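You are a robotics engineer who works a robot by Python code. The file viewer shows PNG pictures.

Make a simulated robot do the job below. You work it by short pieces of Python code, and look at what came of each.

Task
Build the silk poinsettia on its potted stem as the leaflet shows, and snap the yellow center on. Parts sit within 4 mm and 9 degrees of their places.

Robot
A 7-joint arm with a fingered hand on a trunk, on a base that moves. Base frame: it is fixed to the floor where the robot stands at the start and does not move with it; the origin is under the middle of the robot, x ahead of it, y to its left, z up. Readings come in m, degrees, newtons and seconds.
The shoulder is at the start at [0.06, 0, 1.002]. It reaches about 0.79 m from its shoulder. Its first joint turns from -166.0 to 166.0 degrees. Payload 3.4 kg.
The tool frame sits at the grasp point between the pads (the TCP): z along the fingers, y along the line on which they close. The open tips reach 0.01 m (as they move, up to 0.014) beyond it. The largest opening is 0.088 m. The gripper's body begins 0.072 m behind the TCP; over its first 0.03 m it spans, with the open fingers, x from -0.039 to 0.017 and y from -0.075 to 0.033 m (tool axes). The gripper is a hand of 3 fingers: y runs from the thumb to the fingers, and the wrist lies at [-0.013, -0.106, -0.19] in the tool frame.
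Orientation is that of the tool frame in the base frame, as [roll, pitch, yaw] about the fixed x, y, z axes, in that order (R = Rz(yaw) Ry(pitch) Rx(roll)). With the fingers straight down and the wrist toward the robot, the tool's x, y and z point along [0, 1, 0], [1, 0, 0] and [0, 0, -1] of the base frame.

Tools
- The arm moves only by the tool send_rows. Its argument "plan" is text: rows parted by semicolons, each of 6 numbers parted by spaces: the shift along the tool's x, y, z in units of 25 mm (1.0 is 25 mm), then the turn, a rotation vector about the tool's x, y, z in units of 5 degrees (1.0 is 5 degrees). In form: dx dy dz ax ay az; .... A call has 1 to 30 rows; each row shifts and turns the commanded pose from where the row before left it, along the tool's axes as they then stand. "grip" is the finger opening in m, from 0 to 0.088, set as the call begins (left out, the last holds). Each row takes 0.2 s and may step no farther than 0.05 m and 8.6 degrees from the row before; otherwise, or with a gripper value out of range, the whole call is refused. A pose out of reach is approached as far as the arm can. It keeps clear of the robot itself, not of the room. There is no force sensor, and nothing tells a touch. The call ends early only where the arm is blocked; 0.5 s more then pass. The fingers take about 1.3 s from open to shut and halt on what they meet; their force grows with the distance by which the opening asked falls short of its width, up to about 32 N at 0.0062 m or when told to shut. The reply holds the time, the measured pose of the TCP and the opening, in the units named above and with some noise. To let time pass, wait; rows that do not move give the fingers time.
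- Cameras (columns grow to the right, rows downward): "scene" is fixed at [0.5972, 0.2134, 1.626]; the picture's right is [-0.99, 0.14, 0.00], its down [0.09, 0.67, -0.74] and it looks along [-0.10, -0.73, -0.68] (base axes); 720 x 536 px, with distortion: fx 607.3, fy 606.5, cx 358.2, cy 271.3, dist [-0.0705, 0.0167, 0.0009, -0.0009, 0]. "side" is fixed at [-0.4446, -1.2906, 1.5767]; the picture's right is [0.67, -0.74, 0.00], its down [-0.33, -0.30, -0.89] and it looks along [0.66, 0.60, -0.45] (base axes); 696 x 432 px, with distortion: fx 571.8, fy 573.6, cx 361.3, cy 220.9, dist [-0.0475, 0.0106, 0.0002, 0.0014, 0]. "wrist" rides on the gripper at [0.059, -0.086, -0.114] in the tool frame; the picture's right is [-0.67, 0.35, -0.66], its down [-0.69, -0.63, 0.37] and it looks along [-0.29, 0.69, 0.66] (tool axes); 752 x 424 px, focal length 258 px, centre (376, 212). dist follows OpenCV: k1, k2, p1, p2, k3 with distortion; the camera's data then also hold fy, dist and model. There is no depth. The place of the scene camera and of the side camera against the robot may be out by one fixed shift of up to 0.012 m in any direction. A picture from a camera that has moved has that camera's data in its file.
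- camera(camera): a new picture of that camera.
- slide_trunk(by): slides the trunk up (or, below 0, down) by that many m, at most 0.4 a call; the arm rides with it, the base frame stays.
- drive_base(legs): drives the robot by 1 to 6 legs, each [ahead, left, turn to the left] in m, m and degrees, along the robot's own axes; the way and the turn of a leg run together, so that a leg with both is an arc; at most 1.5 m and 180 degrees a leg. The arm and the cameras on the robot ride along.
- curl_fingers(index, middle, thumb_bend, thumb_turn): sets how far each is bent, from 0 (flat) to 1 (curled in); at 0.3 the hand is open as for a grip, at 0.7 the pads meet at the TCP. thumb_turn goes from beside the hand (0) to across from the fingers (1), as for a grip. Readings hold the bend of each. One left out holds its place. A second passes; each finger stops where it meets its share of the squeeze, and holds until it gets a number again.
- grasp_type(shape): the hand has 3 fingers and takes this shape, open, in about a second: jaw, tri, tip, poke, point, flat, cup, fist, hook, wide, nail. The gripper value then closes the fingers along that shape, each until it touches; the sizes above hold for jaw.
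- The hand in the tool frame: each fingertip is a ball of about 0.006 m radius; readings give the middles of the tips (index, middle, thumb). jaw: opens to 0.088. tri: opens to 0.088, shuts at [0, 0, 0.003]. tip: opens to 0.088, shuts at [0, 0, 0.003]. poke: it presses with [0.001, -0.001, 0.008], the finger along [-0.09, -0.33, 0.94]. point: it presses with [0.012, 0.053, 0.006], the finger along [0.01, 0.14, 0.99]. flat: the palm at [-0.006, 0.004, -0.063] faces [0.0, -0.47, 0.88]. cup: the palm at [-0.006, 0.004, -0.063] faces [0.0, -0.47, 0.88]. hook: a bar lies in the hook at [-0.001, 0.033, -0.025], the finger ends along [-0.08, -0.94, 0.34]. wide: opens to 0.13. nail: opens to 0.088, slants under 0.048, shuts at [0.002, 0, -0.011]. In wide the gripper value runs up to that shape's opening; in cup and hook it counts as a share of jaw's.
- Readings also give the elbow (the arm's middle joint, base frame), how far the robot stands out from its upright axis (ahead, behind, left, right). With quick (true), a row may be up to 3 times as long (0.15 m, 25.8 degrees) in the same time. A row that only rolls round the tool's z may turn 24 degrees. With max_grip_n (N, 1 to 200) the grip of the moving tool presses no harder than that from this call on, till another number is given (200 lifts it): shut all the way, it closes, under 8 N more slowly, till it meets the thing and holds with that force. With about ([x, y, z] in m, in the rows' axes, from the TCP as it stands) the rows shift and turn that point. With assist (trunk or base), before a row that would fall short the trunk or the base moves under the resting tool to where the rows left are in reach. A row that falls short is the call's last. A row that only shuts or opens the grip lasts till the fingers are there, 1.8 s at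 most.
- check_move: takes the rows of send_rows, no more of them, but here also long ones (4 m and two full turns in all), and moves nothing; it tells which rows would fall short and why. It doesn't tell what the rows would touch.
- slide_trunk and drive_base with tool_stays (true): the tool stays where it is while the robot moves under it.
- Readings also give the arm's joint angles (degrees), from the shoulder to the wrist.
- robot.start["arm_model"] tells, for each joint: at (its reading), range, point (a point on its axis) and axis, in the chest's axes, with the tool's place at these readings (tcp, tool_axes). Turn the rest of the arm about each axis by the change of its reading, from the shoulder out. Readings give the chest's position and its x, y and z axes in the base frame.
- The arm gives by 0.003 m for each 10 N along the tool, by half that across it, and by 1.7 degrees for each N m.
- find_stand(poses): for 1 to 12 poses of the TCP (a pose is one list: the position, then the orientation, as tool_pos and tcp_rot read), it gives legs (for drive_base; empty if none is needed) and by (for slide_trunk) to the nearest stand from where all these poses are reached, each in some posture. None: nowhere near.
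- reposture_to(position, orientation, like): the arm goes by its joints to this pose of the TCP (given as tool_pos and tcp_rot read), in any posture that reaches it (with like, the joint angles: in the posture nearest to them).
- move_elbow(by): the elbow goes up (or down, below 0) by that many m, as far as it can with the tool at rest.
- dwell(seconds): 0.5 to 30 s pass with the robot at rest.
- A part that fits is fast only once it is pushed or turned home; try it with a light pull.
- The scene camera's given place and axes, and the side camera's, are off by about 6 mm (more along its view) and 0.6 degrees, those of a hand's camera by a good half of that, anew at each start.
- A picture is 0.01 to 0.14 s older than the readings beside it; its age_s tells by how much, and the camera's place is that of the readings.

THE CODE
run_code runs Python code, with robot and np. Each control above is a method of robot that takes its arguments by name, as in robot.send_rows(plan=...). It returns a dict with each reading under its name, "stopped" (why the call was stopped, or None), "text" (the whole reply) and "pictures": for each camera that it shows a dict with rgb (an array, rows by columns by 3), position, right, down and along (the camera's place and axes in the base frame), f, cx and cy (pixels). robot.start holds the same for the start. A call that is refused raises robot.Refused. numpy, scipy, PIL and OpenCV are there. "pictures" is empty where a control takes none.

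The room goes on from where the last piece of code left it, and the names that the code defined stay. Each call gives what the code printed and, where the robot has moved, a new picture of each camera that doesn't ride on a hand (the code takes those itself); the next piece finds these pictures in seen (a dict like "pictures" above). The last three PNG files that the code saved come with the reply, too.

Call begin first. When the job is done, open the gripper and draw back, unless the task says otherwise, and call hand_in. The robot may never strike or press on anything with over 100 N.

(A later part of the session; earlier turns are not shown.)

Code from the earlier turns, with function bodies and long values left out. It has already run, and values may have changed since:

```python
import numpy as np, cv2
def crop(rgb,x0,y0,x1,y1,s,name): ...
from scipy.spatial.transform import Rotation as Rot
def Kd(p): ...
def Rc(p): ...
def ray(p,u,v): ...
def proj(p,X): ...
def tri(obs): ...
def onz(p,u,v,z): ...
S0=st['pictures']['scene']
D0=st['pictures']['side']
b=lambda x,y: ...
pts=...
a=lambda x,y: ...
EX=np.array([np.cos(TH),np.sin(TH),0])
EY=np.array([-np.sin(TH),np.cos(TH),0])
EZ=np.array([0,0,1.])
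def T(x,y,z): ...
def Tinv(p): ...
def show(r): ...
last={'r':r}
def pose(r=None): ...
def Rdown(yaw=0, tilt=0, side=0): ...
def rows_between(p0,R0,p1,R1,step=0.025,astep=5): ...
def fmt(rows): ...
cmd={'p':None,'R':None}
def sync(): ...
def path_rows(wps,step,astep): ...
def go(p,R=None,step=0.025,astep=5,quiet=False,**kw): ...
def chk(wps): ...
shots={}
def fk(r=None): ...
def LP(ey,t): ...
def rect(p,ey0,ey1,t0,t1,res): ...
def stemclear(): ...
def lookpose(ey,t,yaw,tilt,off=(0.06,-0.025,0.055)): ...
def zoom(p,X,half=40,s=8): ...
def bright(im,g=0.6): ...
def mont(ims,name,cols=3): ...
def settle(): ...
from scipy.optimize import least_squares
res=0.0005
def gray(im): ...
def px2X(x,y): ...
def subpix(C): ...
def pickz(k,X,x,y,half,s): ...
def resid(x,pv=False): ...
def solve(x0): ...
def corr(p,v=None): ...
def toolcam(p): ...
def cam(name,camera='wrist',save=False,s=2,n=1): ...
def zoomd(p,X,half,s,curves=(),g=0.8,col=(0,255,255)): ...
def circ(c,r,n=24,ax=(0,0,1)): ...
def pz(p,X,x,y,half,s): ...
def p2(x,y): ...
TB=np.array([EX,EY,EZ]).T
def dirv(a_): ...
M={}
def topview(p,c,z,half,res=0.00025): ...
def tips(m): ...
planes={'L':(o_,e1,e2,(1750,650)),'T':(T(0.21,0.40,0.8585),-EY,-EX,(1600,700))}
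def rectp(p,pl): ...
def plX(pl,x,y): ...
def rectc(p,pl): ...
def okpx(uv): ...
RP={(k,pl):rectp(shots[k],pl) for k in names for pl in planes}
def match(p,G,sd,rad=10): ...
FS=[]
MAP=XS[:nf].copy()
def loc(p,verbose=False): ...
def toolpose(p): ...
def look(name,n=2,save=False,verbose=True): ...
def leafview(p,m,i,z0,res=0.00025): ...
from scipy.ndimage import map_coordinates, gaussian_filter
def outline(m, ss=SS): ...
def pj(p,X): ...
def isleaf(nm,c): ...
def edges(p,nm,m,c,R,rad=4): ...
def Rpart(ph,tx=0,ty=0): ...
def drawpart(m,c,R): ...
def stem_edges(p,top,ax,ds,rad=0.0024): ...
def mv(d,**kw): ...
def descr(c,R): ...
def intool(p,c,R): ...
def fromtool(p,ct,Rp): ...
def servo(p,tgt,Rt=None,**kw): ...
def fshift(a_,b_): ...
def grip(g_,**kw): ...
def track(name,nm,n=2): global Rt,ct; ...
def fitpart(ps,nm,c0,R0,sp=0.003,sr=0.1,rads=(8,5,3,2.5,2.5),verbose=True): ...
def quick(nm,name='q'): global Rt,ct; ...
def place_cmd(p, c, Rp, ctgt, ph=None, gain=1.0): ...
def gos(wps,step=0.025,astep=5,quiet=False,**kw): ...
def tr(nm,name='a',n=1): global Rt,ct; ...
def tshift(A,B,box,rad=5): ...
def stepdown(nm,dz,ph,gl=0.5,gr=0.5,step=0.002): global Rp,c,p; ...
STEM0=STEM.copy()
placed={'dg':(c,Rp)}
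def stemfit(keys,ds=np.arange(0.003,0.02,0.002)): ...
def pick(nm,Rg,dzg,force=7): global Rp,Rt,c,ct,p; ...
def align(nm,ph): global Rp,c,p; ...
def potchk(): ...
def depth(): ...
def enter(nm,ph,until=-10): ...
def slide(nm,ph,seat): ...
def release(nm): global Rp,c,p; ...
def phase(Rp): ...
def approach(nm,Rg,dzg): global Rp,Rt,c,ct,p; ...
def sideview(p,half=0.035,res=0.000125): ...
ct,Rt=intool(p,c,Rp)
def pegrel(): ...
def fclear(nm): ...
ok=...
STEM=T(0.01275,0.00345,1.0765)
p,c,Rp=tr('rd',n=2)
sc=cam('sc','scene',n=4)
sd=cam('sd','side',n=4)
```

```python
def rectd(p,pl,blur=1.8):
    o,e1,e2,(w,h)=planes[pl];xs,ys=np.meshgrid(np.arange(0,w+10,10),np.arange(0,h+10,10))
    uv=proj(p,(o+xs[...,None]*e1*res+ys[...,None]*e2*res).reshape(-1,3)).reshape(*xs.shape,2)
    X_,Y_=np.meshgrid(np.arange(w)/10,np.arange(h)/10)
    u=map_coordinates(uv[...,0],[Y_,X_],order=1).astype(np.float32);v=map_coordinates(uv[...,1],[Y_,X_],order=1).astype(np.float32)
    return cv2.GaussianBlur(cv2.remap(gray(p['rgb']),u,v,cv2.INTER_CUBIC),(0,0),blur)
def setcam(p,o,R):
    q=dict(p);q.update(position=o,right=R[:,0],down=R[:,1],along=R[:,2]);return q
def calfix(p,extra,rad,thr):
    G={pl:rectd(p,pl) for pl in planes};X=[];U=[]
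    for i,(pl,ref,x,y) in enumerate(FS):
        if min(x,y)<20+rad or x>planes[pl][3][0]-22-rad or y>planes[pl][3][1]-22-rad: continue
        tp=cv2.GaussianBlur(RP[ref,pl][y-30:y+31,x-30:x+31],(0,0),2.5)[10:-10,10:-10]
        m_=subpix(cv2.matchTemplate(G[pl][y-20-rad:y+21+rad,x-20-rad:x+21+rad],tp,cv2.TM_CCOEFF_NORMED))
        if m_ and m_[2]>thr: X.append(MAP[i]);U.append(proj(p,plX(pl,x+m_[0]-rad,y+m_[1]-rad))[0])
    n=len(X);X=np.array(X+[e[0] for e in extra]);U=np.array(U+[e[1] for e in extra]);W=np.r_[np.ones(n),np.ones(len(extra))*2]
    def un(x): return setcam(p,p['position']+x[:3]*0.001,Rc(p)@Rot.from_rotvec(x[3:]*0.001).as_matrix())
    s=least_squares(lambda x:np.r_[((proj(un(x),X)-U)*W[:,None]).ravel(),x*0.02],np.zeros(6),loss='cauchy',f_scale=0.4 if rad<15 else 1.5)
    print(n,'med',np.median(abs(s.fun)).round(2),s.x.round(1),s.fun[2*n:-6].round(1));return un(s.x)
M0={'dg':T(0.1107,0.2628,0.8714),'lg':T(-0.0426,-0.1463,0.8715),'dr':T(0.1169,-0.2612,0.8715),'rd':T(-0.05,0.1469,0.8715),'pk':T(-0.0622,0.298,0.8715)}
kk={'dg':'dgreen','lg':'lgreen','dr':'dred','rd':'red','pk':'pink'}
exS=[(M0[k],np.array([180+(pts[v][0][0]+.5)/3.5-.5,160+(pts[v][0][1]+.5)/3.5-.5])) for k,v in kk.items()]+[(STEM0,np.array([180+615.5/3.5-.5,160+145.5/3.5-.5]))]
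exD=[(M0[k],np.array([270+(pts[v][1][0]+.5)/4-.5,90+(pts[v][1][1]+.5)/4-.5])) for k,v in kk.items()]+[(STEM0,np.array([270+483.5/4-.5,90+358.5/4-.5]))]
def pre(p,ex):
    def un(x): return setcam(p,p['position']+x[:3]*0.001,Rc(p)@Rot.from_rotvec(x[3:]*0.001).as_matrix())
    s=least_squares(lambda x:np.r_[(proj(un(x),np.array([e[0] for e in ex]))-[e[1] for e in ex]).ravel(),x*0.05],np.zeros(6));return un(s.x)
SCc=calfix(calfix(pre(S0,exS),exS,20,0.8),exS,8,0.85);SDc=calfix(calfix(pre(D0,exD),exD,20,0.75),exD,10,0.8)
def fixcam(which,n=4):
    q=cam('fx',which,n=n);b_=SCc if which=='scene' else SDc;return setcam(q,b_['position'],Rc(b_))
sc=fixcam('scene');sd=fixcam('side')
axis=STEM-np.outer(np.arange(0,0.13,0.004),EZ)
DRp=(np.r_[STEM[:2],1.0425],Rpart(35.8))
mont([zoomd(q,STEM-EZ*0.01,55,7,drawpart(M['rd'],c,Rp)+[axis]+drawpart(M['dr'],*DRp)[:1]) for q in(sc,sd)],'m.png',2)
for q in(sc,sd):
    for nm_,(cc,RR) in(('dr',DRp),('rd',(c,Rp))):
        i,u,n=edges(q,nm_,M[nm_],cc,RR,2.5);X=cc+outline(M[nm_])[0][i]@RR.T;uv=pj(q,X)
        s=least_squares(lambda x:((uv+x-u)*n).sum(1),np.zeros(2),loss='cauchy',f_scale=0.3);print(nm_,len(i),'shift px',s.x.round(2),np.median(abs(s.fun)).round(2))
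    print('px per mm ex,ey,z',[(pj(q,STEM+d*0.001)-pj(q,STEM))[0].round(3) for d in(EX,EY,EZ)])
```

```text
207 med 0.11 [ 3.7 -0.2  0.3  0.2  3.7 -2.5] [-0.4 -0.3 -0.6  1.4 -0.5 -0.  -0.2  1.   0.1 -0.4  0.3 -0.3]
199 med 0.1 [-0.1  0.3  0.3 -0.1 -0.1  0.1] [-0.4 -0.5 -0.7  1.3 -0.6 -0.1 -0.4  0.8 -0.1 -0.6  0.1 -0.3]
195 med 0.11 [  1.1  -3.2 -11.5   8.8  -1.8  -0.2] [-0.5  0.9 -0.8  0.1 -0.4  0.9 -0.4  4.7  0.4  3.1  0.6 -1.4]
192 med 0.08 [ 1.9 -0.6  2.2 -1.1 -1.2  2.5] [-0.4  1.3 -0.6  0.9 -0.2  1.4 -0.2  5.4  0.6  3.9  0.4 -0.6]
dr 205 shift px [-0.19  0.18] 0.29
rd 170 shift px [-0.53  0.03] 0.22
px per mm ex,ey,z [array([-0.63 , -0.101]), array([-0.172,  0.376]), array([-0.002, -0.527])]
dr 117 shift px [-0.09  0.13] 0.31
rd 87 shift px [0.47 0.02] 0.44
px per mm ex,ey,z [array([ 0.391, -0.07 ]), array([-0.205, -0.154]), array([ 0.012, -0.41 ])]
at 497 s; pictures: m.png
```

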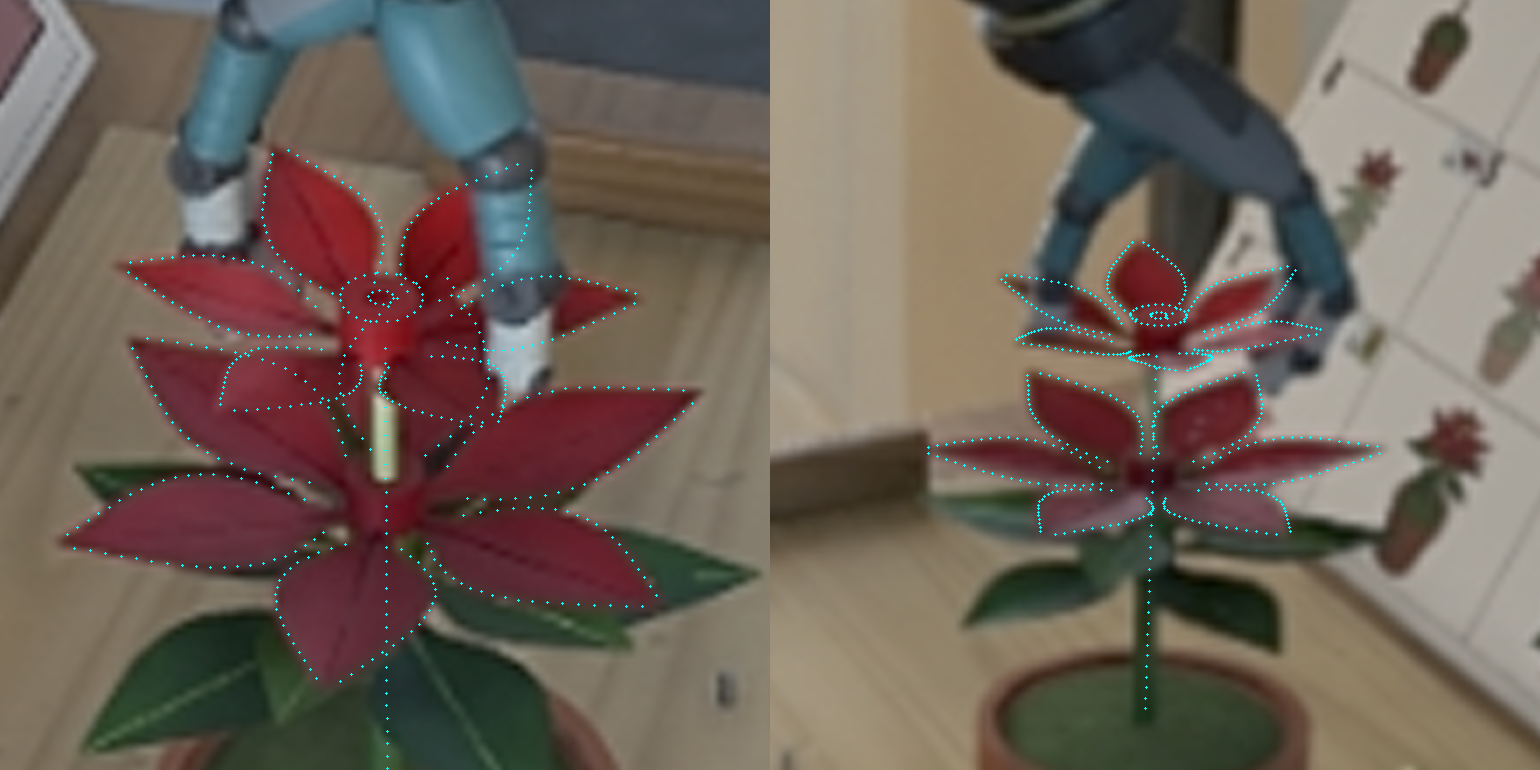

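```python
def imshift(q,nm_,cc,RR):
    x=np.zeros(2)
    for it in range(2):
        q2=dict(q);q2['cx']=q['cx']+x[0];q2['cy']=q['cy']+x[1]
        i,u,n=edges(q2,nm_,M[nm_],cc,RR,2.2);uv=pj(q,cc+outline(M[nm_])[0][i]@RR.T)
        x=least_squares(lambda y:((uv+y-u)*n).sum(1),np.zeros(2),loss='cauchy',f_scale=0.3).x
    return x
ANCH={'scene':np.array([-0.19,0.18]),'side':np.array([-0.09,0.13])}
def fixoff(nm,n=3):
    A=[];b_=[]
    for w in('scene','side'):
        q=fixcam(w,n);b_+=list(imshift(q,nm,c,Rp)-ANCH[w]);A.append(np.array([(pj(q,STEM+d*0.001)-pj(q,STEM))[0] for d in(EX,EY,EZ)]).T)
    A=np.vstack(A+[np.eye(3)*0.12]);x=np.linalg.lstsq(A,np.r_[b_,0,0,0],rcond=None)[0]
    print('   fixed cams: correction',x.round(2),'-> bottom vs axis',(TB.T@(c-Rp[:,2]*0.013-AX)*1000+x).round(2),np.round(b_,2));return x
AX=STEM.copy();STEM=AX-TB@[0.0007,-0.00035,0]
for i in range(3):
    stepdown('rd',0.0003 if i==0 else 0.0007,9.5,gl=0.8,gr=0.6,step=0.0007);fixoff('rd')
```

```text
t 497.8 bottom-stem [-0.21 -0.05  0.65] ph 9.6 lean [0.1 0.3] | in tool [ 3.46 -2.47 -6.31] [  9.7 -11.2] | vs cmd [1.8 1.5 2. ] 0.0614
    pot px: body [0.01 0.01 1.  ] side [-0.02 -0.    1.  ]
   fixed cams: correction [ 0.87 -0.52 -0.21] -> bottom vs axis [-0.04 -0.21  0.44] [-0.41 -0.12  0.56  0.05]
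t 498.8 bottom-stem [-0.24  0.13  0.77] ph 9.6 lean [0.1 0.2] | in tool [ 3.46 -2.51 -6.35] [  9.7 -11.2] | vs cmd [1.6 1.6 2.8] 0.0614
    pot px: body [0.02 0.01 1.  ] side [-0.02 -0.    1.  ]
   fixed cams: correction [ 0.85 -0.66 -0.36] -> bottom vs axis [-0.09 -0.19  0.4 ] [-0.37 -0.1   0.58  0.15]
t 499.8 bottom-stem [-0.32 -0.34 -0.44] ph 9.6 lean [0.1 0.2] | in tool [ 3.44 -2.48 -6.34] [  9.7 -11.2] | vs cmd [1.4 1.3 2.3] 0.0614
    pot px: body [0.02 0.   1.  ] side [-0.01 -0.    1.  ]
   fixed cams: correction [ 0.86 -0.56 -0.33] -> bottom vs axis [-0.16 -0.55 -0.77] [-0.36 -0.04  0.63  0.07]
at 500 s; pictures: scene, side
```

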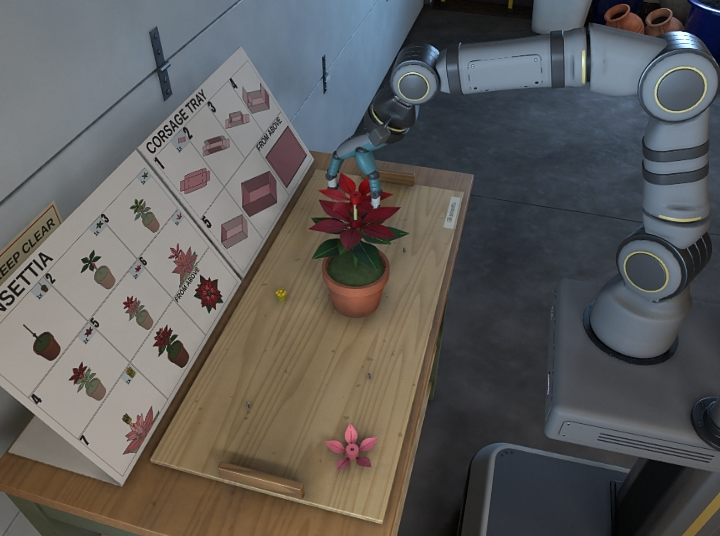

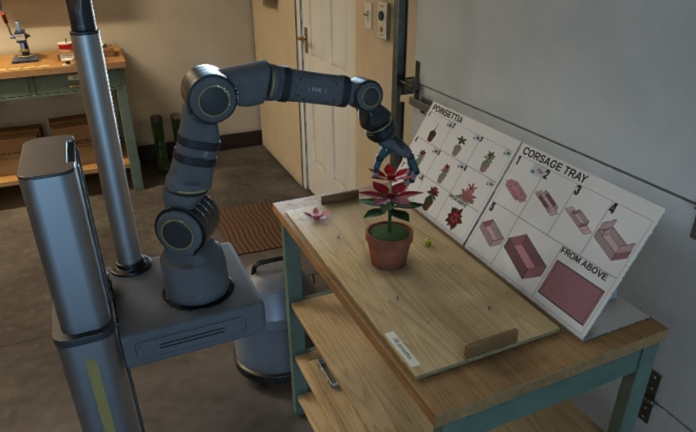

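```python
STEM=AX-TB@[0.00085,-0.00055,0]
for i in range(9):
    z0=ct[2];stepdown('rd',0.0008 if depth()>-3 else 0.002,9.5,gl=0.5,gr=0.4,step=0.0008)
    if ct[2]<z0-0.0005: print('pushed up');fixoff('rd');break
```

```text
t 501.0 bottom-stem [-0.44 -0.04 -0.81] ph 9.1 lean [0.2 0.5] | in tool [ 3.39 -2.41 -6.25] [  9.9 -11.2] | vs cmd [1.  1.6 2.9] 0.0614
    pot px: body [0.01 0.   1.  ] side [-0.01 -0.02  1.  ]
t 502.6 bottom-stem [-0.31  0.62 -1.91] ph 9.5 lean [-0.2 -0.1] | in tool [ 3.47 -2.51 -6.37] [  9.8 -11.2] | vs cmd [0.9 2.1 2.4] 0.0614
    pot px: body [0.02 0.   1.  ] side [-0.01 -0.01  1.  ]
t 503.8 bottom-stem [ 0.52  0.25 -2.11] ph 9.5 lean [-0.2 -0.8] | in tool [ 3.48 -2.59 -6.27] [  9.  -11.1] | vs cmd [1.6 1.8 3.1] 0.0616
    pot px: body [0.01 0.   1.  ] side [-0.01 -0.01  1.  ]
t 505.0 bottom-stem [ 0.43  0.17 -3.16] ph 9.6 lean [-1.1 -2.2] | in tool [ 3.56 -2.79 -6.56] [  7.4 -11.3] | vs cmd [1.7 1.4 2.5] 0.0616
    pot px: body [ 0.02 -0.    1.  ] side [-0.   -0.02  1.  ]
t 506.4 bottom-stem [ 0.14  0.15 -4.76] ph 9.7 lean [-1.2 -2.4] | in tool [ 3.7  -2.82 -6.4 ] [  6.1 -11.5] | vs cmd [1.5 1.1 3. ] 0.0616
    pot px: body [ 0.02 -0.    1.  ] side [-0.01 -0.    1.  ]
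t 508.1 bottom-stem [ 0.45  0.34 -6.36] ph 9.8 lean [-1.5 -3. ] | in tool [ 3.83 -3.01 -6.82] [  4.1 -11.6] | vs cmd [1.7 0.8 2.9] 0.0616
    pot px: body [ 0.02 -0.01  1.  ] side [-0.01 -0.01  1.  ]
t 509.5 bottom-stem [-0.07  0.52 -8.67] ph 9.6 lean [-0.9 -1.4] | in tool [ 3.71 -2.82 -6.95] [  4.6 -11.8] | vs cmd [1.3 1.4 2.6] 0.0616
    pot px: body [ 0.02 -0.01  1.  ] side [-0.01 -0.01  1.  ]
t 511.1 bottom-stem [  0.61   0.54 -18.87] ph 7.9 lean [-3.6  2.6] | in tool [ 3.74 -2.14  1.26] [  6.4 -15.7] | vs cmd [1.8 1.3 2.5] 0.0616
    pot px: body [0.02 0.   1.  ] side [-0.01 -0.01  1.  ]
t 513.0 bottom-stem [  0.68   0.43 -21.92] ph 8.7 lean [-3.9  2.2] | in tool [ 3.8  -1.76  2.51] [  6.2 -17.5] | vs cmd [1.6 1.5 2.7] 0.0616
    pot px: body [ 0.02 -0.01  1.  ] side [-0.01 -0.01  1.  ]
at 513 s; pictures: scene, side
```

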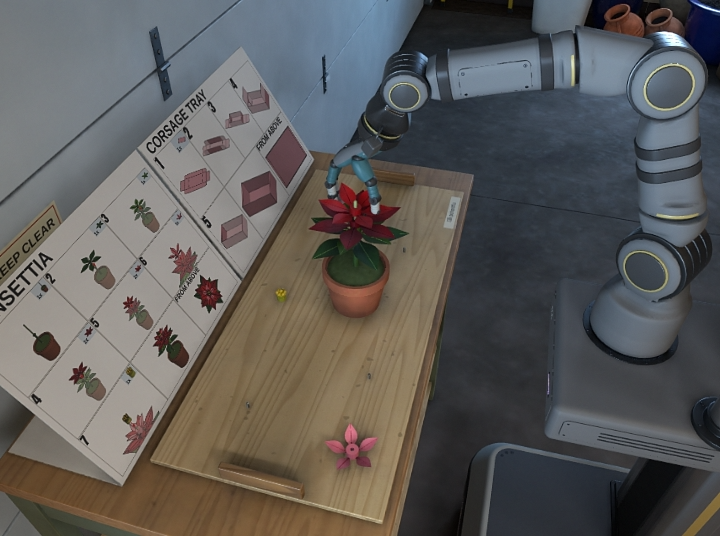

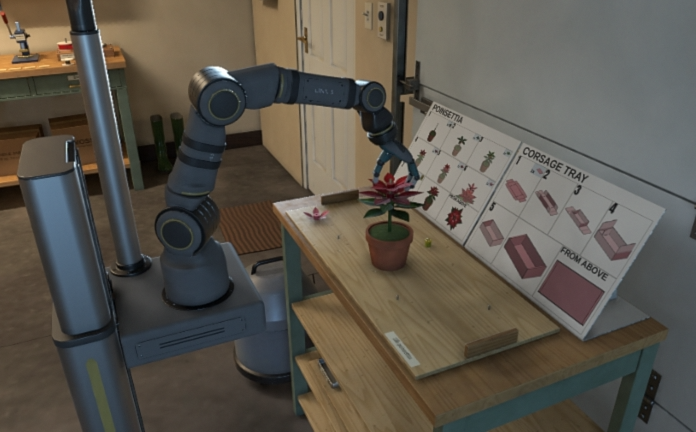

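```python
print(fclear('dr'))
for i in range(3):
    if fclear('dr').min()<4.5 or depth()<-32.5: break
    stepdown('rd',0.003,9.5,gl=0.3,gr=0.0,step=0.001);print(fclear('dr'))
mont([zoomd(p,c,100,3,drawpart(M['rd'],c,Rp),g=0.6),zoomd(fixcam('scene'),c,50,6),zoomd(fixcam('side'),c,50,6)],'m.png',3)
```

```text
[12.4 10.6 28.1]
t 514.6 bottom-stem [  0.57   0.54 -25.98] ph 9.2 lean [-3.7  2.2] | in tool [ 3.47 -2.18  3.75] [  6.3 -17.3] | vs cmd [2.3 1.8 2.8] 0.0616
    pot px: body [ 0.03 -0.01  1.  ] side [-0.01 -0.01  1.  ]
[ 9.4  7.6 25.3]
t 516.7 bottom-stem [  0.69   0.62 -29.11] ph 8.6 lean [-4.1  2.1] | in tool [ 3.97 -1.7   3.75] [  6.  -17.6] | vs cmd [1.8 1.8 2.7] 0.0616
    pot px: body [ 0.02 -0.    1.  ] side [-0.01 -0.02  1.  ]
[ 6.4  4.6 22.1]
t 518.4 bottom-stem [  0.69   0.83 -29.86] ph 8.2 lean [-3.9  1. ] | in tool [ 4.04 -1.8   2.27] [  5.1 -17.1] | vs cmd [1.7 2.1 3.5] 0.0616
    pot px: body [ 0.01 -0.01  1.  ] side [-0.01 -0.03  1.  ]
[ 4.2  2.4 19.9]
at 518 s; pictures: scene, side, m.png
```

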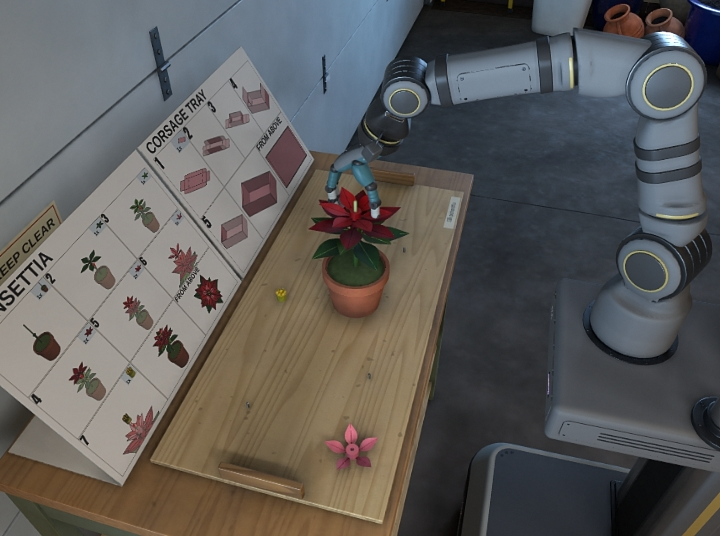

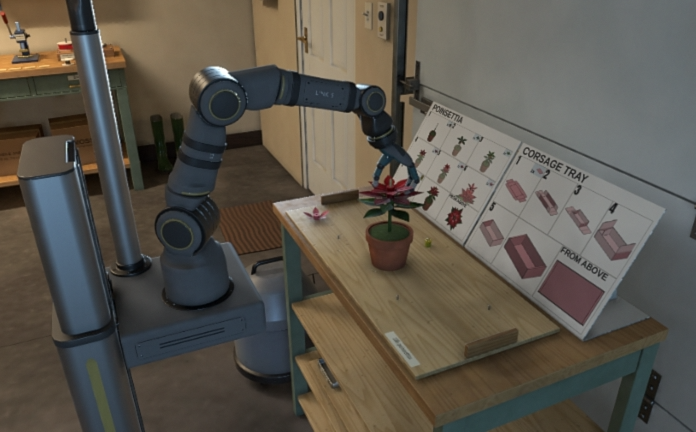

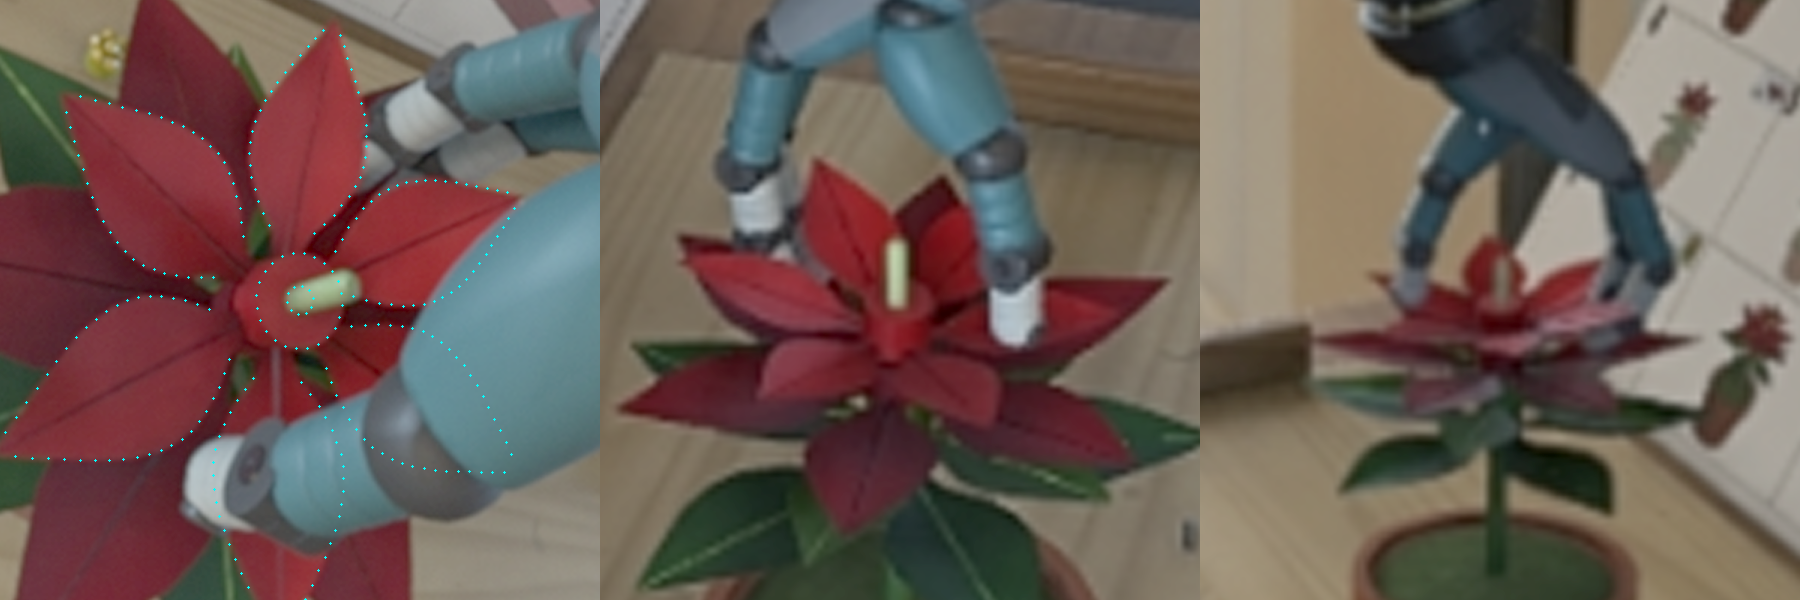

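```python
mv([0,0,0.0015],quiet=True);grip(0.070);p,c,Rp=tr('rd');print(fclear('dr'))
mv([0,0,0.003],quiet=True);grip(0.083);p=look('r0');c,Rp=fitpart(p,'rd',c-EZ*0.001,Rp);print(fclear('dr'))
mont([zoomd(p,c,100,3,drawpart(M['rd'],c,Rp),g=0.6),zoomd(fixcam('scene'),c,50,6),zoomd(fixcam('side'),c,50,6)],'m.png',3)
```

```text
grip 0.0691 [[0.0063, 0.0416, 0.0032], [-0.0083, 0.0407, 0.0032], [-0.001, -0.0417, 0.0019]]
t 520.1 bottom-stem [  0.58   0.57 -32.8 ] ph 7.8 lean [-2.3  1.8] | in tool [3.21 0.05 6.69] [  6.5 -15.9] | vs cmd [1.4 2.7 3.9] 0.0691
[ 3.8  2.6 22.8]
grip 0.0813 [[0.0068, 0.0466, 0.003], [-0.0071, 0.0484, 0.0028], [0.0003, -0.0481, 0.0021]]
loc n 88 med 0.07 d mm [ 0.04  0.47 -0.98]
r0 tool(true) [  12.06    1.23 1066.14] vs cmd [1.61 3.07 4.16] rot vs cmd [-0.07 -0.37 -0.31]
fit rd n 181 med 0.19 c [  12.45    4.33 1056.31] ph 7.1 axis lean(ex,ey) [-0.03 -0.34]
[ 5.4  3.4 26.4]
at 522 s; pictures: scene, side, m.png
```

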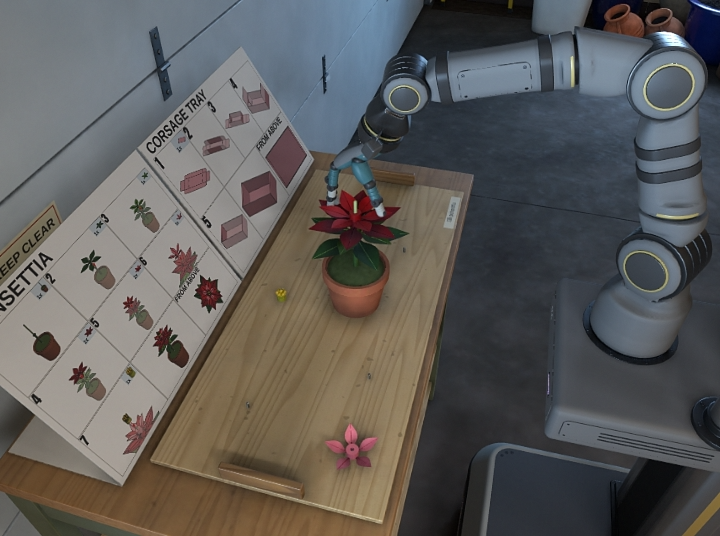

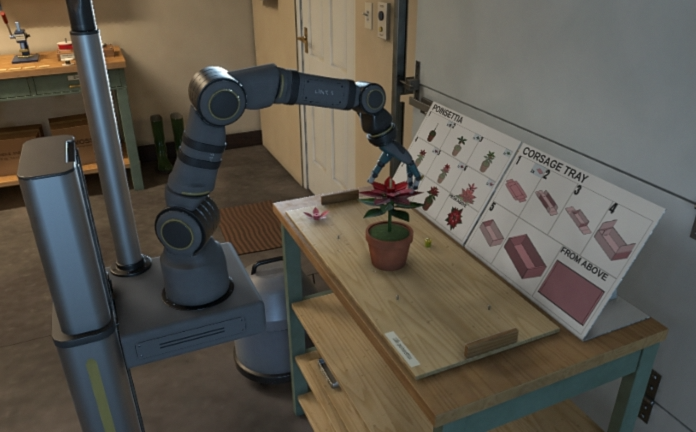

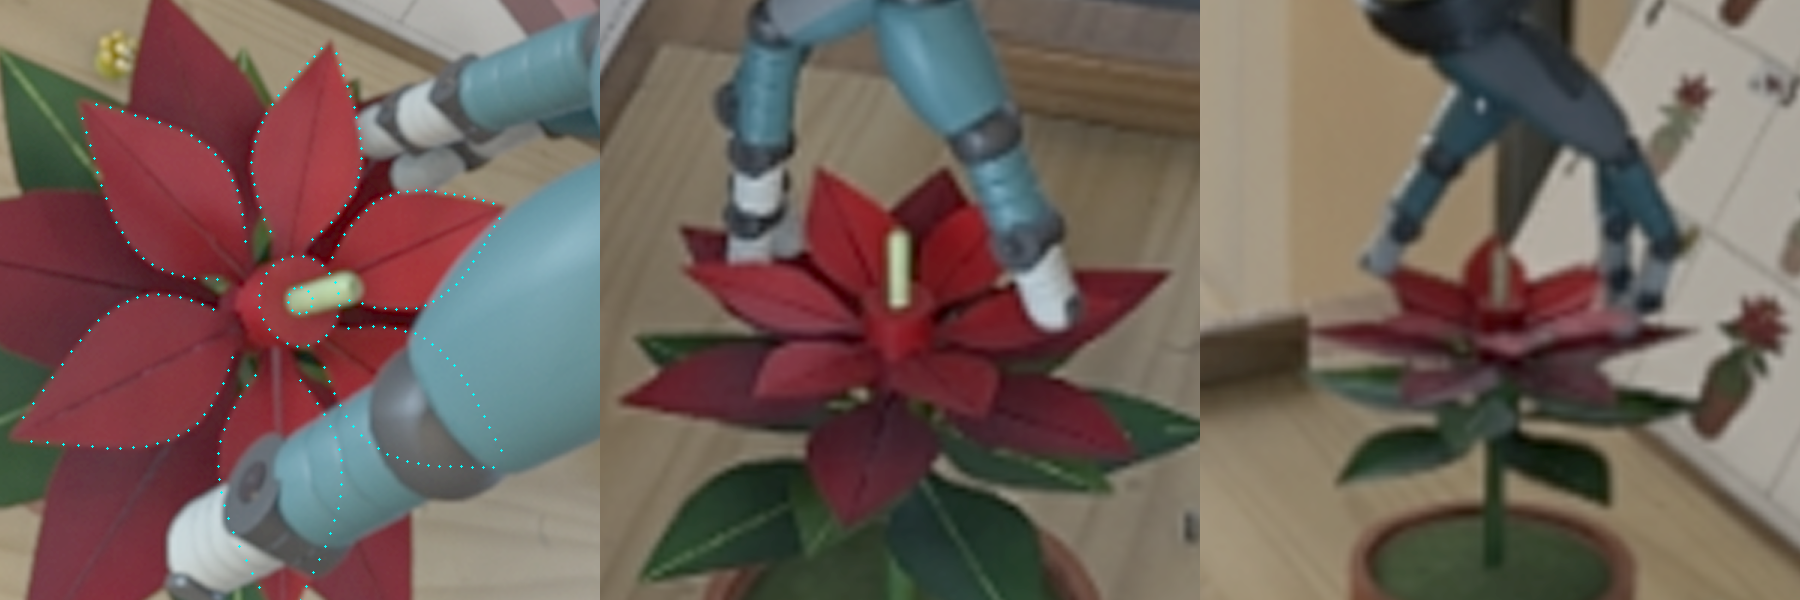

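```python
placed['rd']=(c,Rp)
t,R=toolpose(p);O=outline(M['rd'],np.linspace(0,1,60))[0]
for ft in last['r']['fingertips']:
    x=Rp.T@(t+R@np.array(ft)-c);print((x*1000).round(1),'edge dist',np.linalg.norm(O[:,:2]-x[:2],axis=1).min()*1000)
go(cmd['p']+EZ*0.006+0.003*np.r_[R[:2,1],0],None,step=0.002,quiet=True);settle();p=look('r1');c,Rp=fitpart(p,'rd',c,Rp)
go(cmd['p']+EZ*0.015,None,step=0.003,quiet=True);settle();p=look('r1');c,Rp=fitpart(p,'rd',c,Rp)
go(STEM+EZ*0.035,None,step=0.008,quiet=True)
go(STEM+EZ*0.035,Rdown(0),grip=0.06);settle();p=look('r2',save=True);placed['rd']=fitpart(p,'rd',c,Rp);placed['dr']=fitpart(p,'dr',*placed['dr'],rads=(3,2.5));potchk()
```

```text
[ 41.9 -18.5  -3.1] edge dist 7.891550271779922
[ 36.5 -31.4  -4.6] edge dist 7.051639401102633
[-41.9  20.4  18.9] edge dist 9.643471132767093
loc n 92 med 0.07 d mm [-0.1   0.08 -0.1 ]
r1 tool(true) [  15.34   -0.58 1070.85] vs cmd [2.19 2.35 2.87] rot vs cmd [-0.08 -0.39 -0.33]
fit rd n 189 med 0.2 c [  12.4     4.55 1056.38] ph 7.1 axis lean(ex,ey) [-0.08 -0.44]
loc n 100 med 0.08 d mm [-0.05 -0.22 -0.94]
r1 tool(true) [  15.74   -0.12 1085.98] vs cmd [2.59 2.81 3.  ] rot vs cmd [-0.05 -0.4  -0.28]
fit rd n 191 med 0.19 c [  12.34    4.33 1057.03] ph 7.1 axis lean(ex,ey) [ 0.4  -0.26]
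at [0.0142 0.0045 1.1159] err mm [2.3 0.5 4.4] grip 0.0609 j [38.2, 1.3, 38.0, 99.3, -1.7, 42.5, 1.1]
loc n 104 med 0.06 d mm [0.21 0.09 0.02]
r2 tool(true) [  14.21    5.87 1114.68] vs cmd [2.31 1.87 3.18] rot vs cmd [-0.19 -0.11 -0.46]
fit rd n 219 med 0.21 c [  12.11    4.35 1057.53] ph 7.1 axis lean(ex,ey) [ 0.38 -0.12]
fit dr n 132 med 0.28 c [  12.49    3.79 1042.78] ph 35.8 axis lean(ex,ey) [ 0.31 -0.49]
    pot px: body [ 0.02 -0.01  1.  ] side [-0.01 -0.02  1.  ]
at 529 s; pictures: scene, side, r2.png
```

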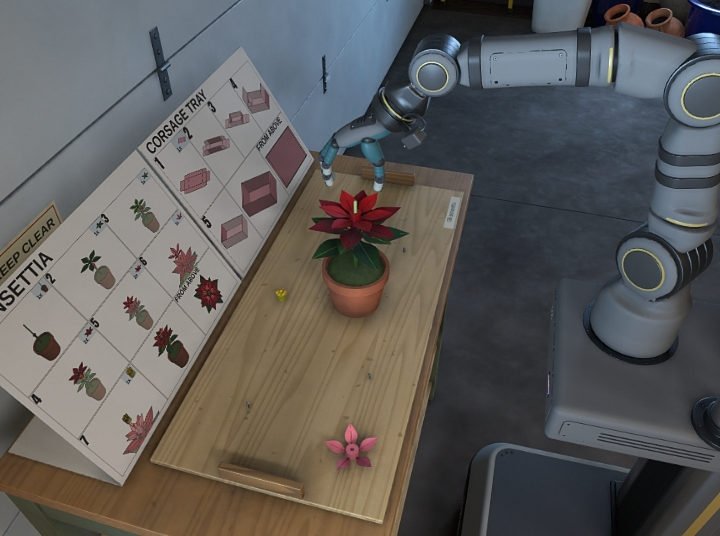

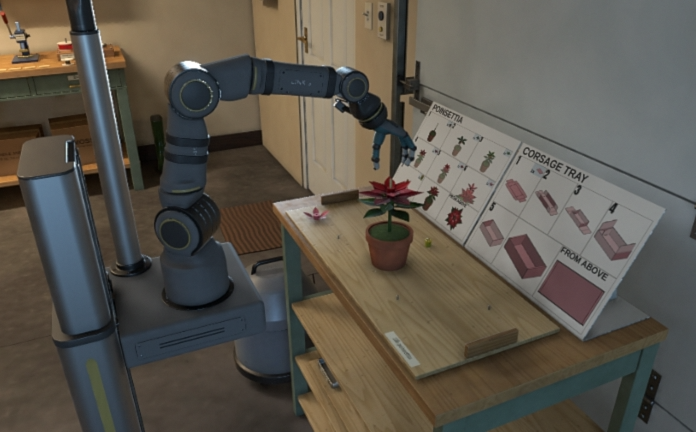

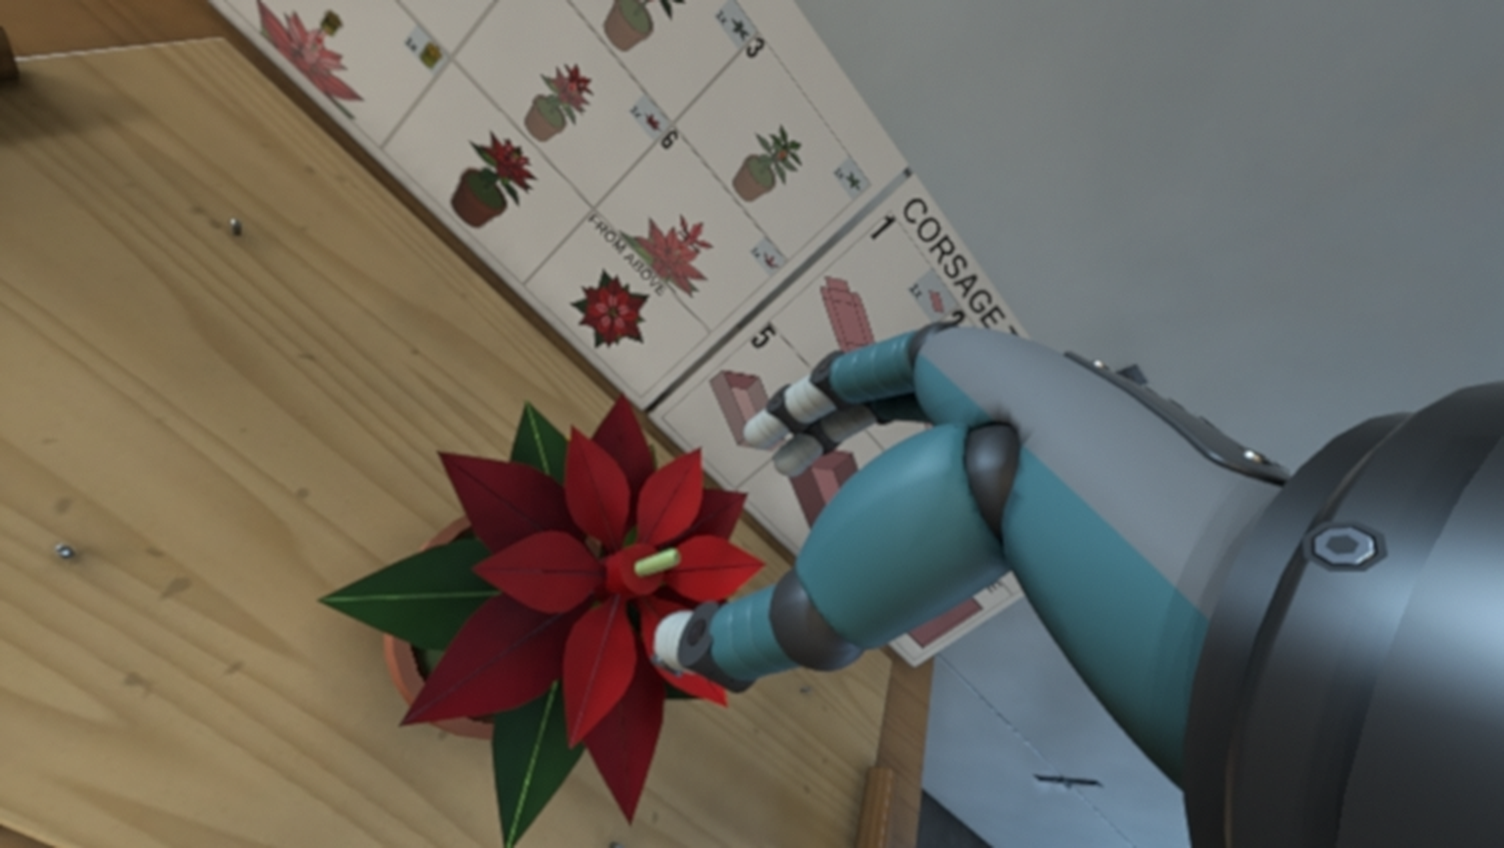

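```python
m=M['pk'];Rg=Rdown(m['ph'],0);G=m['c']-Rg@[0,0.001,0]
wps=[(STEM+EZ*0.055,Rdown(0)),(T(-0.062,0.298,1.13),Rg),(G+EZ*0.05,Rg),(G+EZ*0.022,Rg)]
chk(wps)
go(*wps[0]);last['r']=robot.grasp_type(shape='tri');go(*wps[1],grip=0.05,max_grip_n=200);go(*wps[2]);settle();p=look('pk1');print(stemclear())
go(*wps[3],step=0.01);settle();p=look('pk2')
c,Rp=fitpart([shots[k] for k in('pk1',)],'pk',m['c'],Rpart(m['ph']));c,Rp=fitpart([shots[k] for k in('pk2',)],'pk',m['c'],Rpart(m['ph']))
for k in('c3','c4','c5'): fitpart(shots[k],'pk',m['c'],Rpart(m['ph']))
grip(0.021)
```

```text
every row is in reach
fingertips at the last pose, as now bent (base frame): [[0.594, -0.243, 0.894], [0.589, -0.256, 0.894], [0.523, -0.223, 0.893]]
at [0.0133 0.0061 1.1363] err mm [1.4 2.1 4.8] grip 0.0609 j [38.0, 0.8, 37.8, 96.1, -1.2, 46.2, 0.9]
at [-0.0612  0.2987  1.1323] err mm [0.8 0.7 2.3] grip 0.0515 j [0.3, 18.5, 57.8, 83.9, -49.0, 67.0, 63.9]
at [-0.0571  0.2991  0.926 ] err mm [6.1 1.1 4.5] grip 0.0515 j [-9.8, 31.9, 43.2, 105.3, -75.7, 46.6, 96.3]
loc n 87 med 0.05 d mm [-0.18 -1.26 -0.45]
pk1 tool(true) [-58.5  300.23 925.75] vs cmd [4.72 2.25 4.22] rot vs cmd [-0.22 -0.5  -0.24]
0.302
at [-0.0593  0.299   0.8965] err mm [4. 1. 3.] grip 0.0515 j [-11.0, 35.9, 41.9, 106.2, -82.0, 46.1, 102.2]
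loc n 89 med 0.05 d mm [-1.28 -0.    1.48]
pk2 tool(true) [-59.55 300.48 895.95] vs cmd [3.68 2.5  2.43] rot vs cmd [-0.22 -0.56 -0.26]
fit pk n 174 med 0.15 c [-62.44 297.75 871.65] ph 2.1 axis lean(ex,ey) [-0.58  0.36]
fit pk n 149 med 0.11 c [-62.1  297.74 871.33] ph 2.1 axis lean(ex,ey) [-0.53  0.26]
fit pk n 191 med 0.16 c [-62.23 298.   871.5 ] ph 2.0 axis lean(ex,ey) [-0.21  0.2 ]
fit pk n 188 med 0.15 c [-62.35 298.06 871.86] ph 2.0 axis lean(ex,ey) [-0.35  0.22]
fit pk n 184 med 0.13 c [-62.23 298.   871.39] ph 1.9 axis lean(ex,ey) [-0.15  0.5 ]
grip 0.0202 [[0.0071, 0.0163, 0.0038], [-0.0064, 0.0163, 0.0026], [0.0002, -0.0174, 0.0031]]
at 541 s; pictures: scene, side
```

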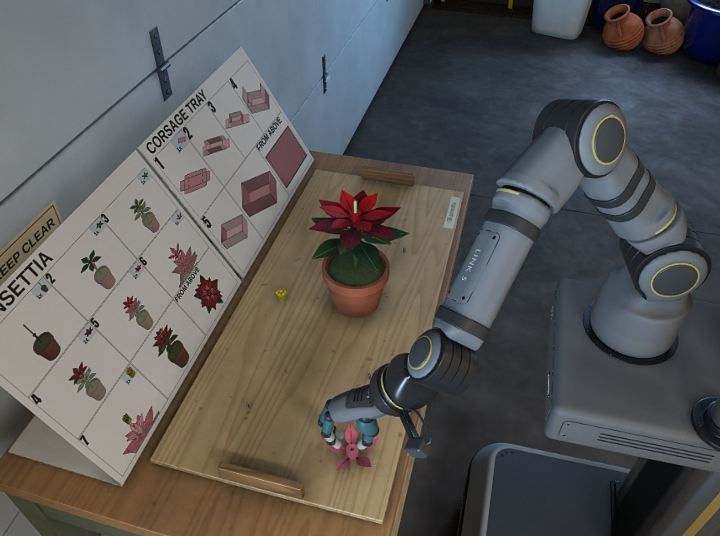

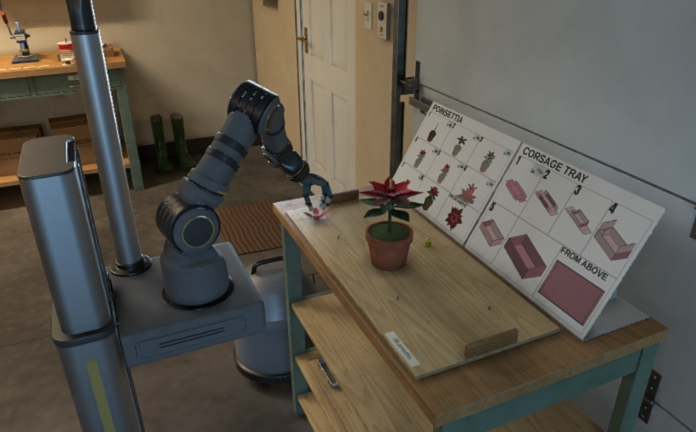

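```python
Rg=Rdown(2.0,3);G=c-Rg@[0,0.001,0];G[2]=0.8715
servo(p,G+EZ*0.012,Rg,step=0.003);p=look('h2')
servo(p,G+EZ*0.008,Rg,step=0.003);p=look('h2')
servo(p,G+EZ*0.0035,Rg,step=0.002);p=look('h3');c,Rp=fitpart(p,'pk',c,Rp);ct,Rt=intool(p,c,Rp);print(ct*1000,fshift('h2','h3')[:3])
grip(0.0165,max_grip_n=5);p,c,Rp=track('h4','pk')
mv([0,0,-0.002],quiet=True,step=0.001);settle();p,c,Rp=track('h4','pk')
mont([zoomd(shots['h3'],c,60,5,drawpart(m,c,Rp),g=0.7),zoomd(p,c,60,5,drawpart(m,c,Rp),g=0.7),zoomd(fixcam('scene'),c,30,10)],'m.png',3)
```

```text
loc n 91 med 0.05 d mm [0.19 0.78 0.92]
h2 tool(true) [-62.43 297.95 883.62] vs cmd [4.35 2.74 2.55] rot vs cmd [-0.08 -0.17 -0.09]
loc n 94 med 0.05 d mm [ 0.58 -0.98  0.38]
h2 tool(true) [-62.97 297.8  878.54] vs cmd [4.48 2.83 1.6 ] rot vs cmd [ 0.13 -0.36 -0.42]
loc n 92 med 0.05 d mm [-0.86 -0.05  0.9 ]
h3 tool(true) [-63.12 297.56 876.41] vs cmd [4.45 2.69 3.01] rot vs cmd [-0.32 -0.24 -0.26]
fit pk n 113 med 0.14 c [-61.59 297.38 870.95] ph 3.9 axis lean(ex,ey) [-0.58  0.37]
[-0.2043  1.2544  5.5366] [('idx', array([-0.1 ,  0.23,  1.  ])), ('mid', array([0.28, 0.11, 0.99])), ('thumb', array([ 0.29, -0.63,  0.99]))]
grip 0.0187 [[0.0073, 0.0143, 0.0028], [-0.0068, 0.0152, 0.003], [-0.0001, -0.0151, 0.0023]]
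loc n 92 med 0.05 d mm [-0.69  0.05  0.37]
h4 tool(true) [-62.68 297.61 875.64] vs cmd [4.9  2.74 2.23] rot vs cmd [-0.33 -0.27 -0.27]
fit pk n 114 med 0.13 c [-60.95 297.43 870.76] ph 7.0 axis lean(ex,ey) [-1.    0.87]
  in tool [-0.21  1.47  4.96] axis [0.46 1.93] grip 0.0187
loc n 92 med 0.06 d mm [ 0.62 -0.2  -1.15]
h4 tool(true) [-62.45 297.58 875.16] vs cmd [5.13 2.7  3.76] rot vs cmd [-0.28 -0.27 -0.24]
fit pk n 113 med 0.17 c [-60.83 297.59 870.85] ph 6.6 axis lean(ex,ey) [-0.81  0.87]
  in tool [-0.02  1.39  4.39] axis [0.5  2.13] grip 0.0148
at 549 s; pictures: scene, side, m.png
```

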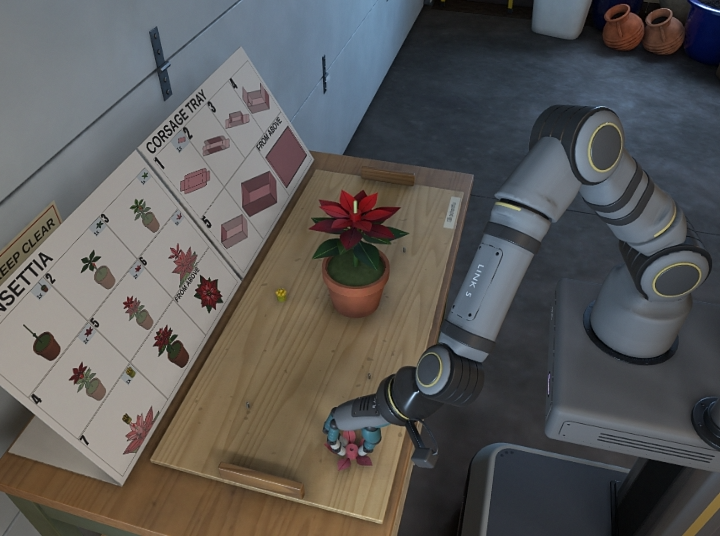

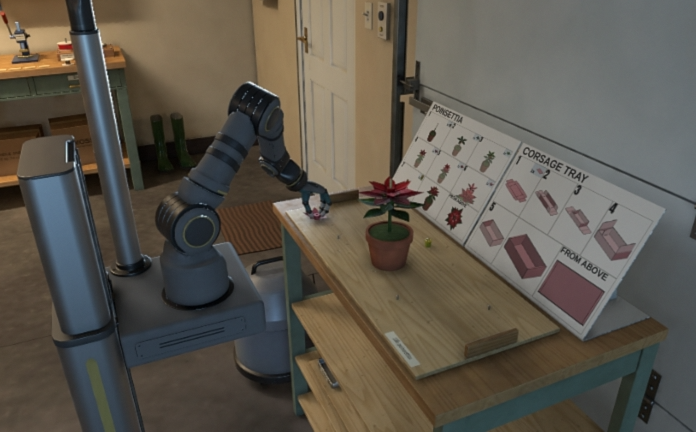

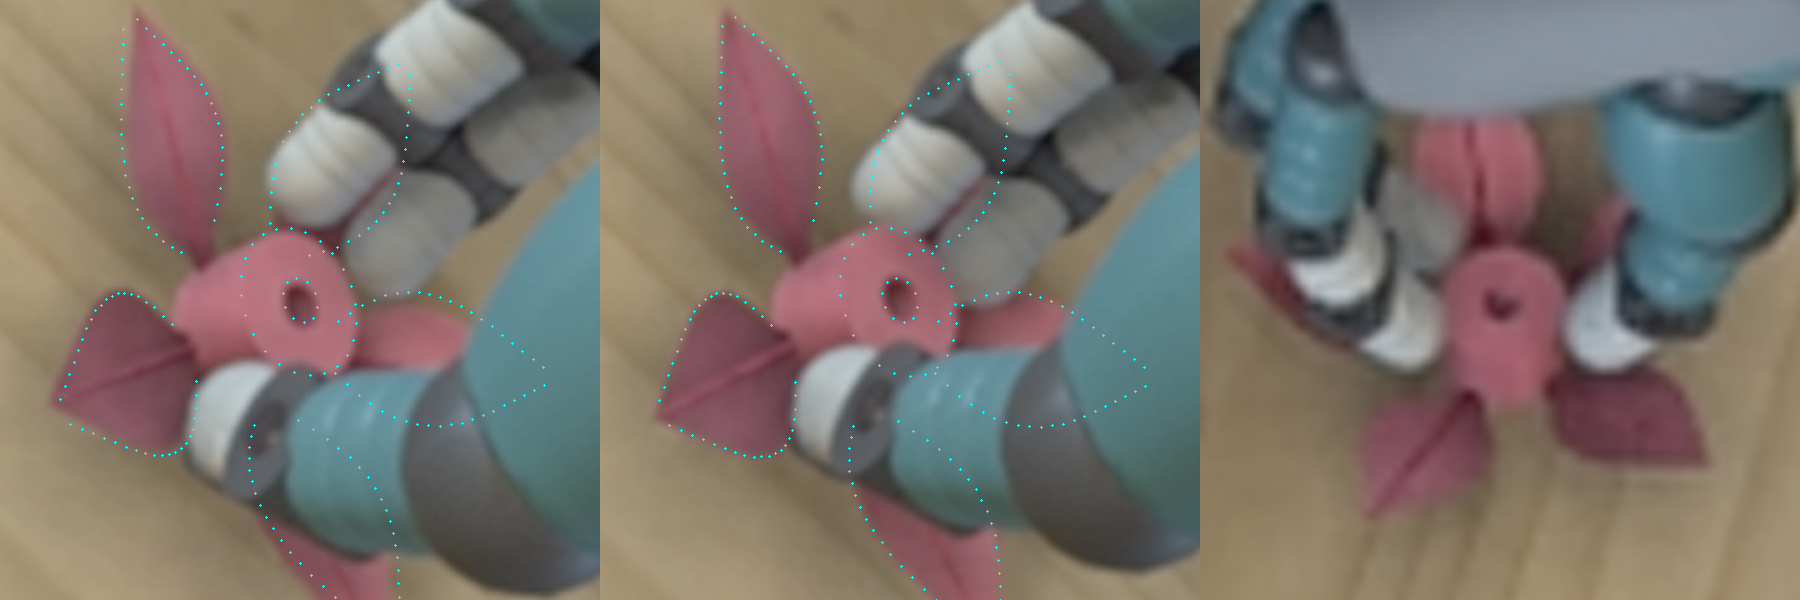

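```python
grip(0.0,max_grip_n=7);settle();p,c,Rp=track('h5','pk')
mv([0,0,0.004],step=0.001,quiet=True);settle();p,c,Rp=track('k1','pk')
mv([0,0,0.002],step=0.001,quiet=True);settle();p,c,Rp=track('k2','pk')
for i in range(6):
    settle();quick('pk')
mont([zoomd(shots['h5'],c,60,5,g=0.7),zoomd(shots['q'],c,60,5,drawpart(m,*fromtool(shots['q'],ct,Rt)),g=0.7),zoomd(fixcam('scene'),c,30,10)],'m.png',3)
```

```text
grip 0.013 [[0.0069, 0.011, 0.0031], [-0.0072, 0.0122, 0.0035], [0.0002, -0.0125, 0.0009]]
loc n 92 med 0.04 d mm [-0.43 -0.26  0.09]
h5 tool(true) [-62.34 297.64 874.33] vs cmd [5.24 2.76 2.92] rot vs cmd [-0.31 -0.26 -0.25]
fit pk n 110 med 0.15 c [-60.88 296.98 870.94] ph 4.6 axis lean(ex,ey) [-0.67  0.78]
  in tool [-0.69  1.26  3.46] axis [0.38 2.24] grip 0.013
loc n 91 med 0.04 d mm [-0.51 -0.2   0.91]
k1 tool(true) [-62.61 298.33 877.23] vs cmd [4.96 3.45 1.83] rot vs cmd [-0.33 -0.25 -0.26]
fit pk n 109 med 0.18 c [-60.89 297.78 873.45] ph 5.1 axis lean(ex,ey) [-0.4   1.29]
  in tool [-0.59  1.51  3.87] axis [0.85 2.52] grip 0.0128
loc n 92 med 0.05 d mm [-0.44 -0.36  1.4 ]
k2 tool(true) [-62.85 298.32 878.87] vs cmd [4.73 3.44 1.47] rot vs cmd [-0.32 -0.22 -0.24]
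fit pk n 110 med 0.14 c [-60.96 297.24 874.86] ph 10.6 axis lean(ex,ey) [-1.53 -0.42]
  in tool [-1.11  1.64  4.11] axis [-0.81  1.31] grip 0.0114
553.7 in tool [-0.87  1.44  3.79] axis [0.98 0.79] yaw 5.34 grip 0.013 [0.65, 0.65, 0.64, 1.0]
554.2 in tool [-0.92  1.58  3.97] axis [0.49 0.91] yaw 5.22 grip 0.013 [0.65, 0.65, 0.64, 1.0]
554.7 in tool [-0.91  1.62  3.94] axis [0.43 1.  ] yaw 5.21 grip 0.013 [0.65, 0.65, 0.64, 1.0]
555.2 in tool [-0.86  1.8   3.96] axis [0.52 1.44] yaw 5.1 grip 0.0128 [0.65, 0.65, 0.64, 1.0]
555.7 in tool [-0.88  1.82  3.99] axis [0.56 1.44] yaw 5.12 grip 0.0128 [0.65, 0.65, 0.64, 1.0]
556.2 in tool [-0.91  1.84  4.01] axis [0.55 1.39] yaw 5.12 grip 0.0128 [0.65, 0.65, 0.64, 1.0]
at 556 s; pictures: scene, side, m.png
```

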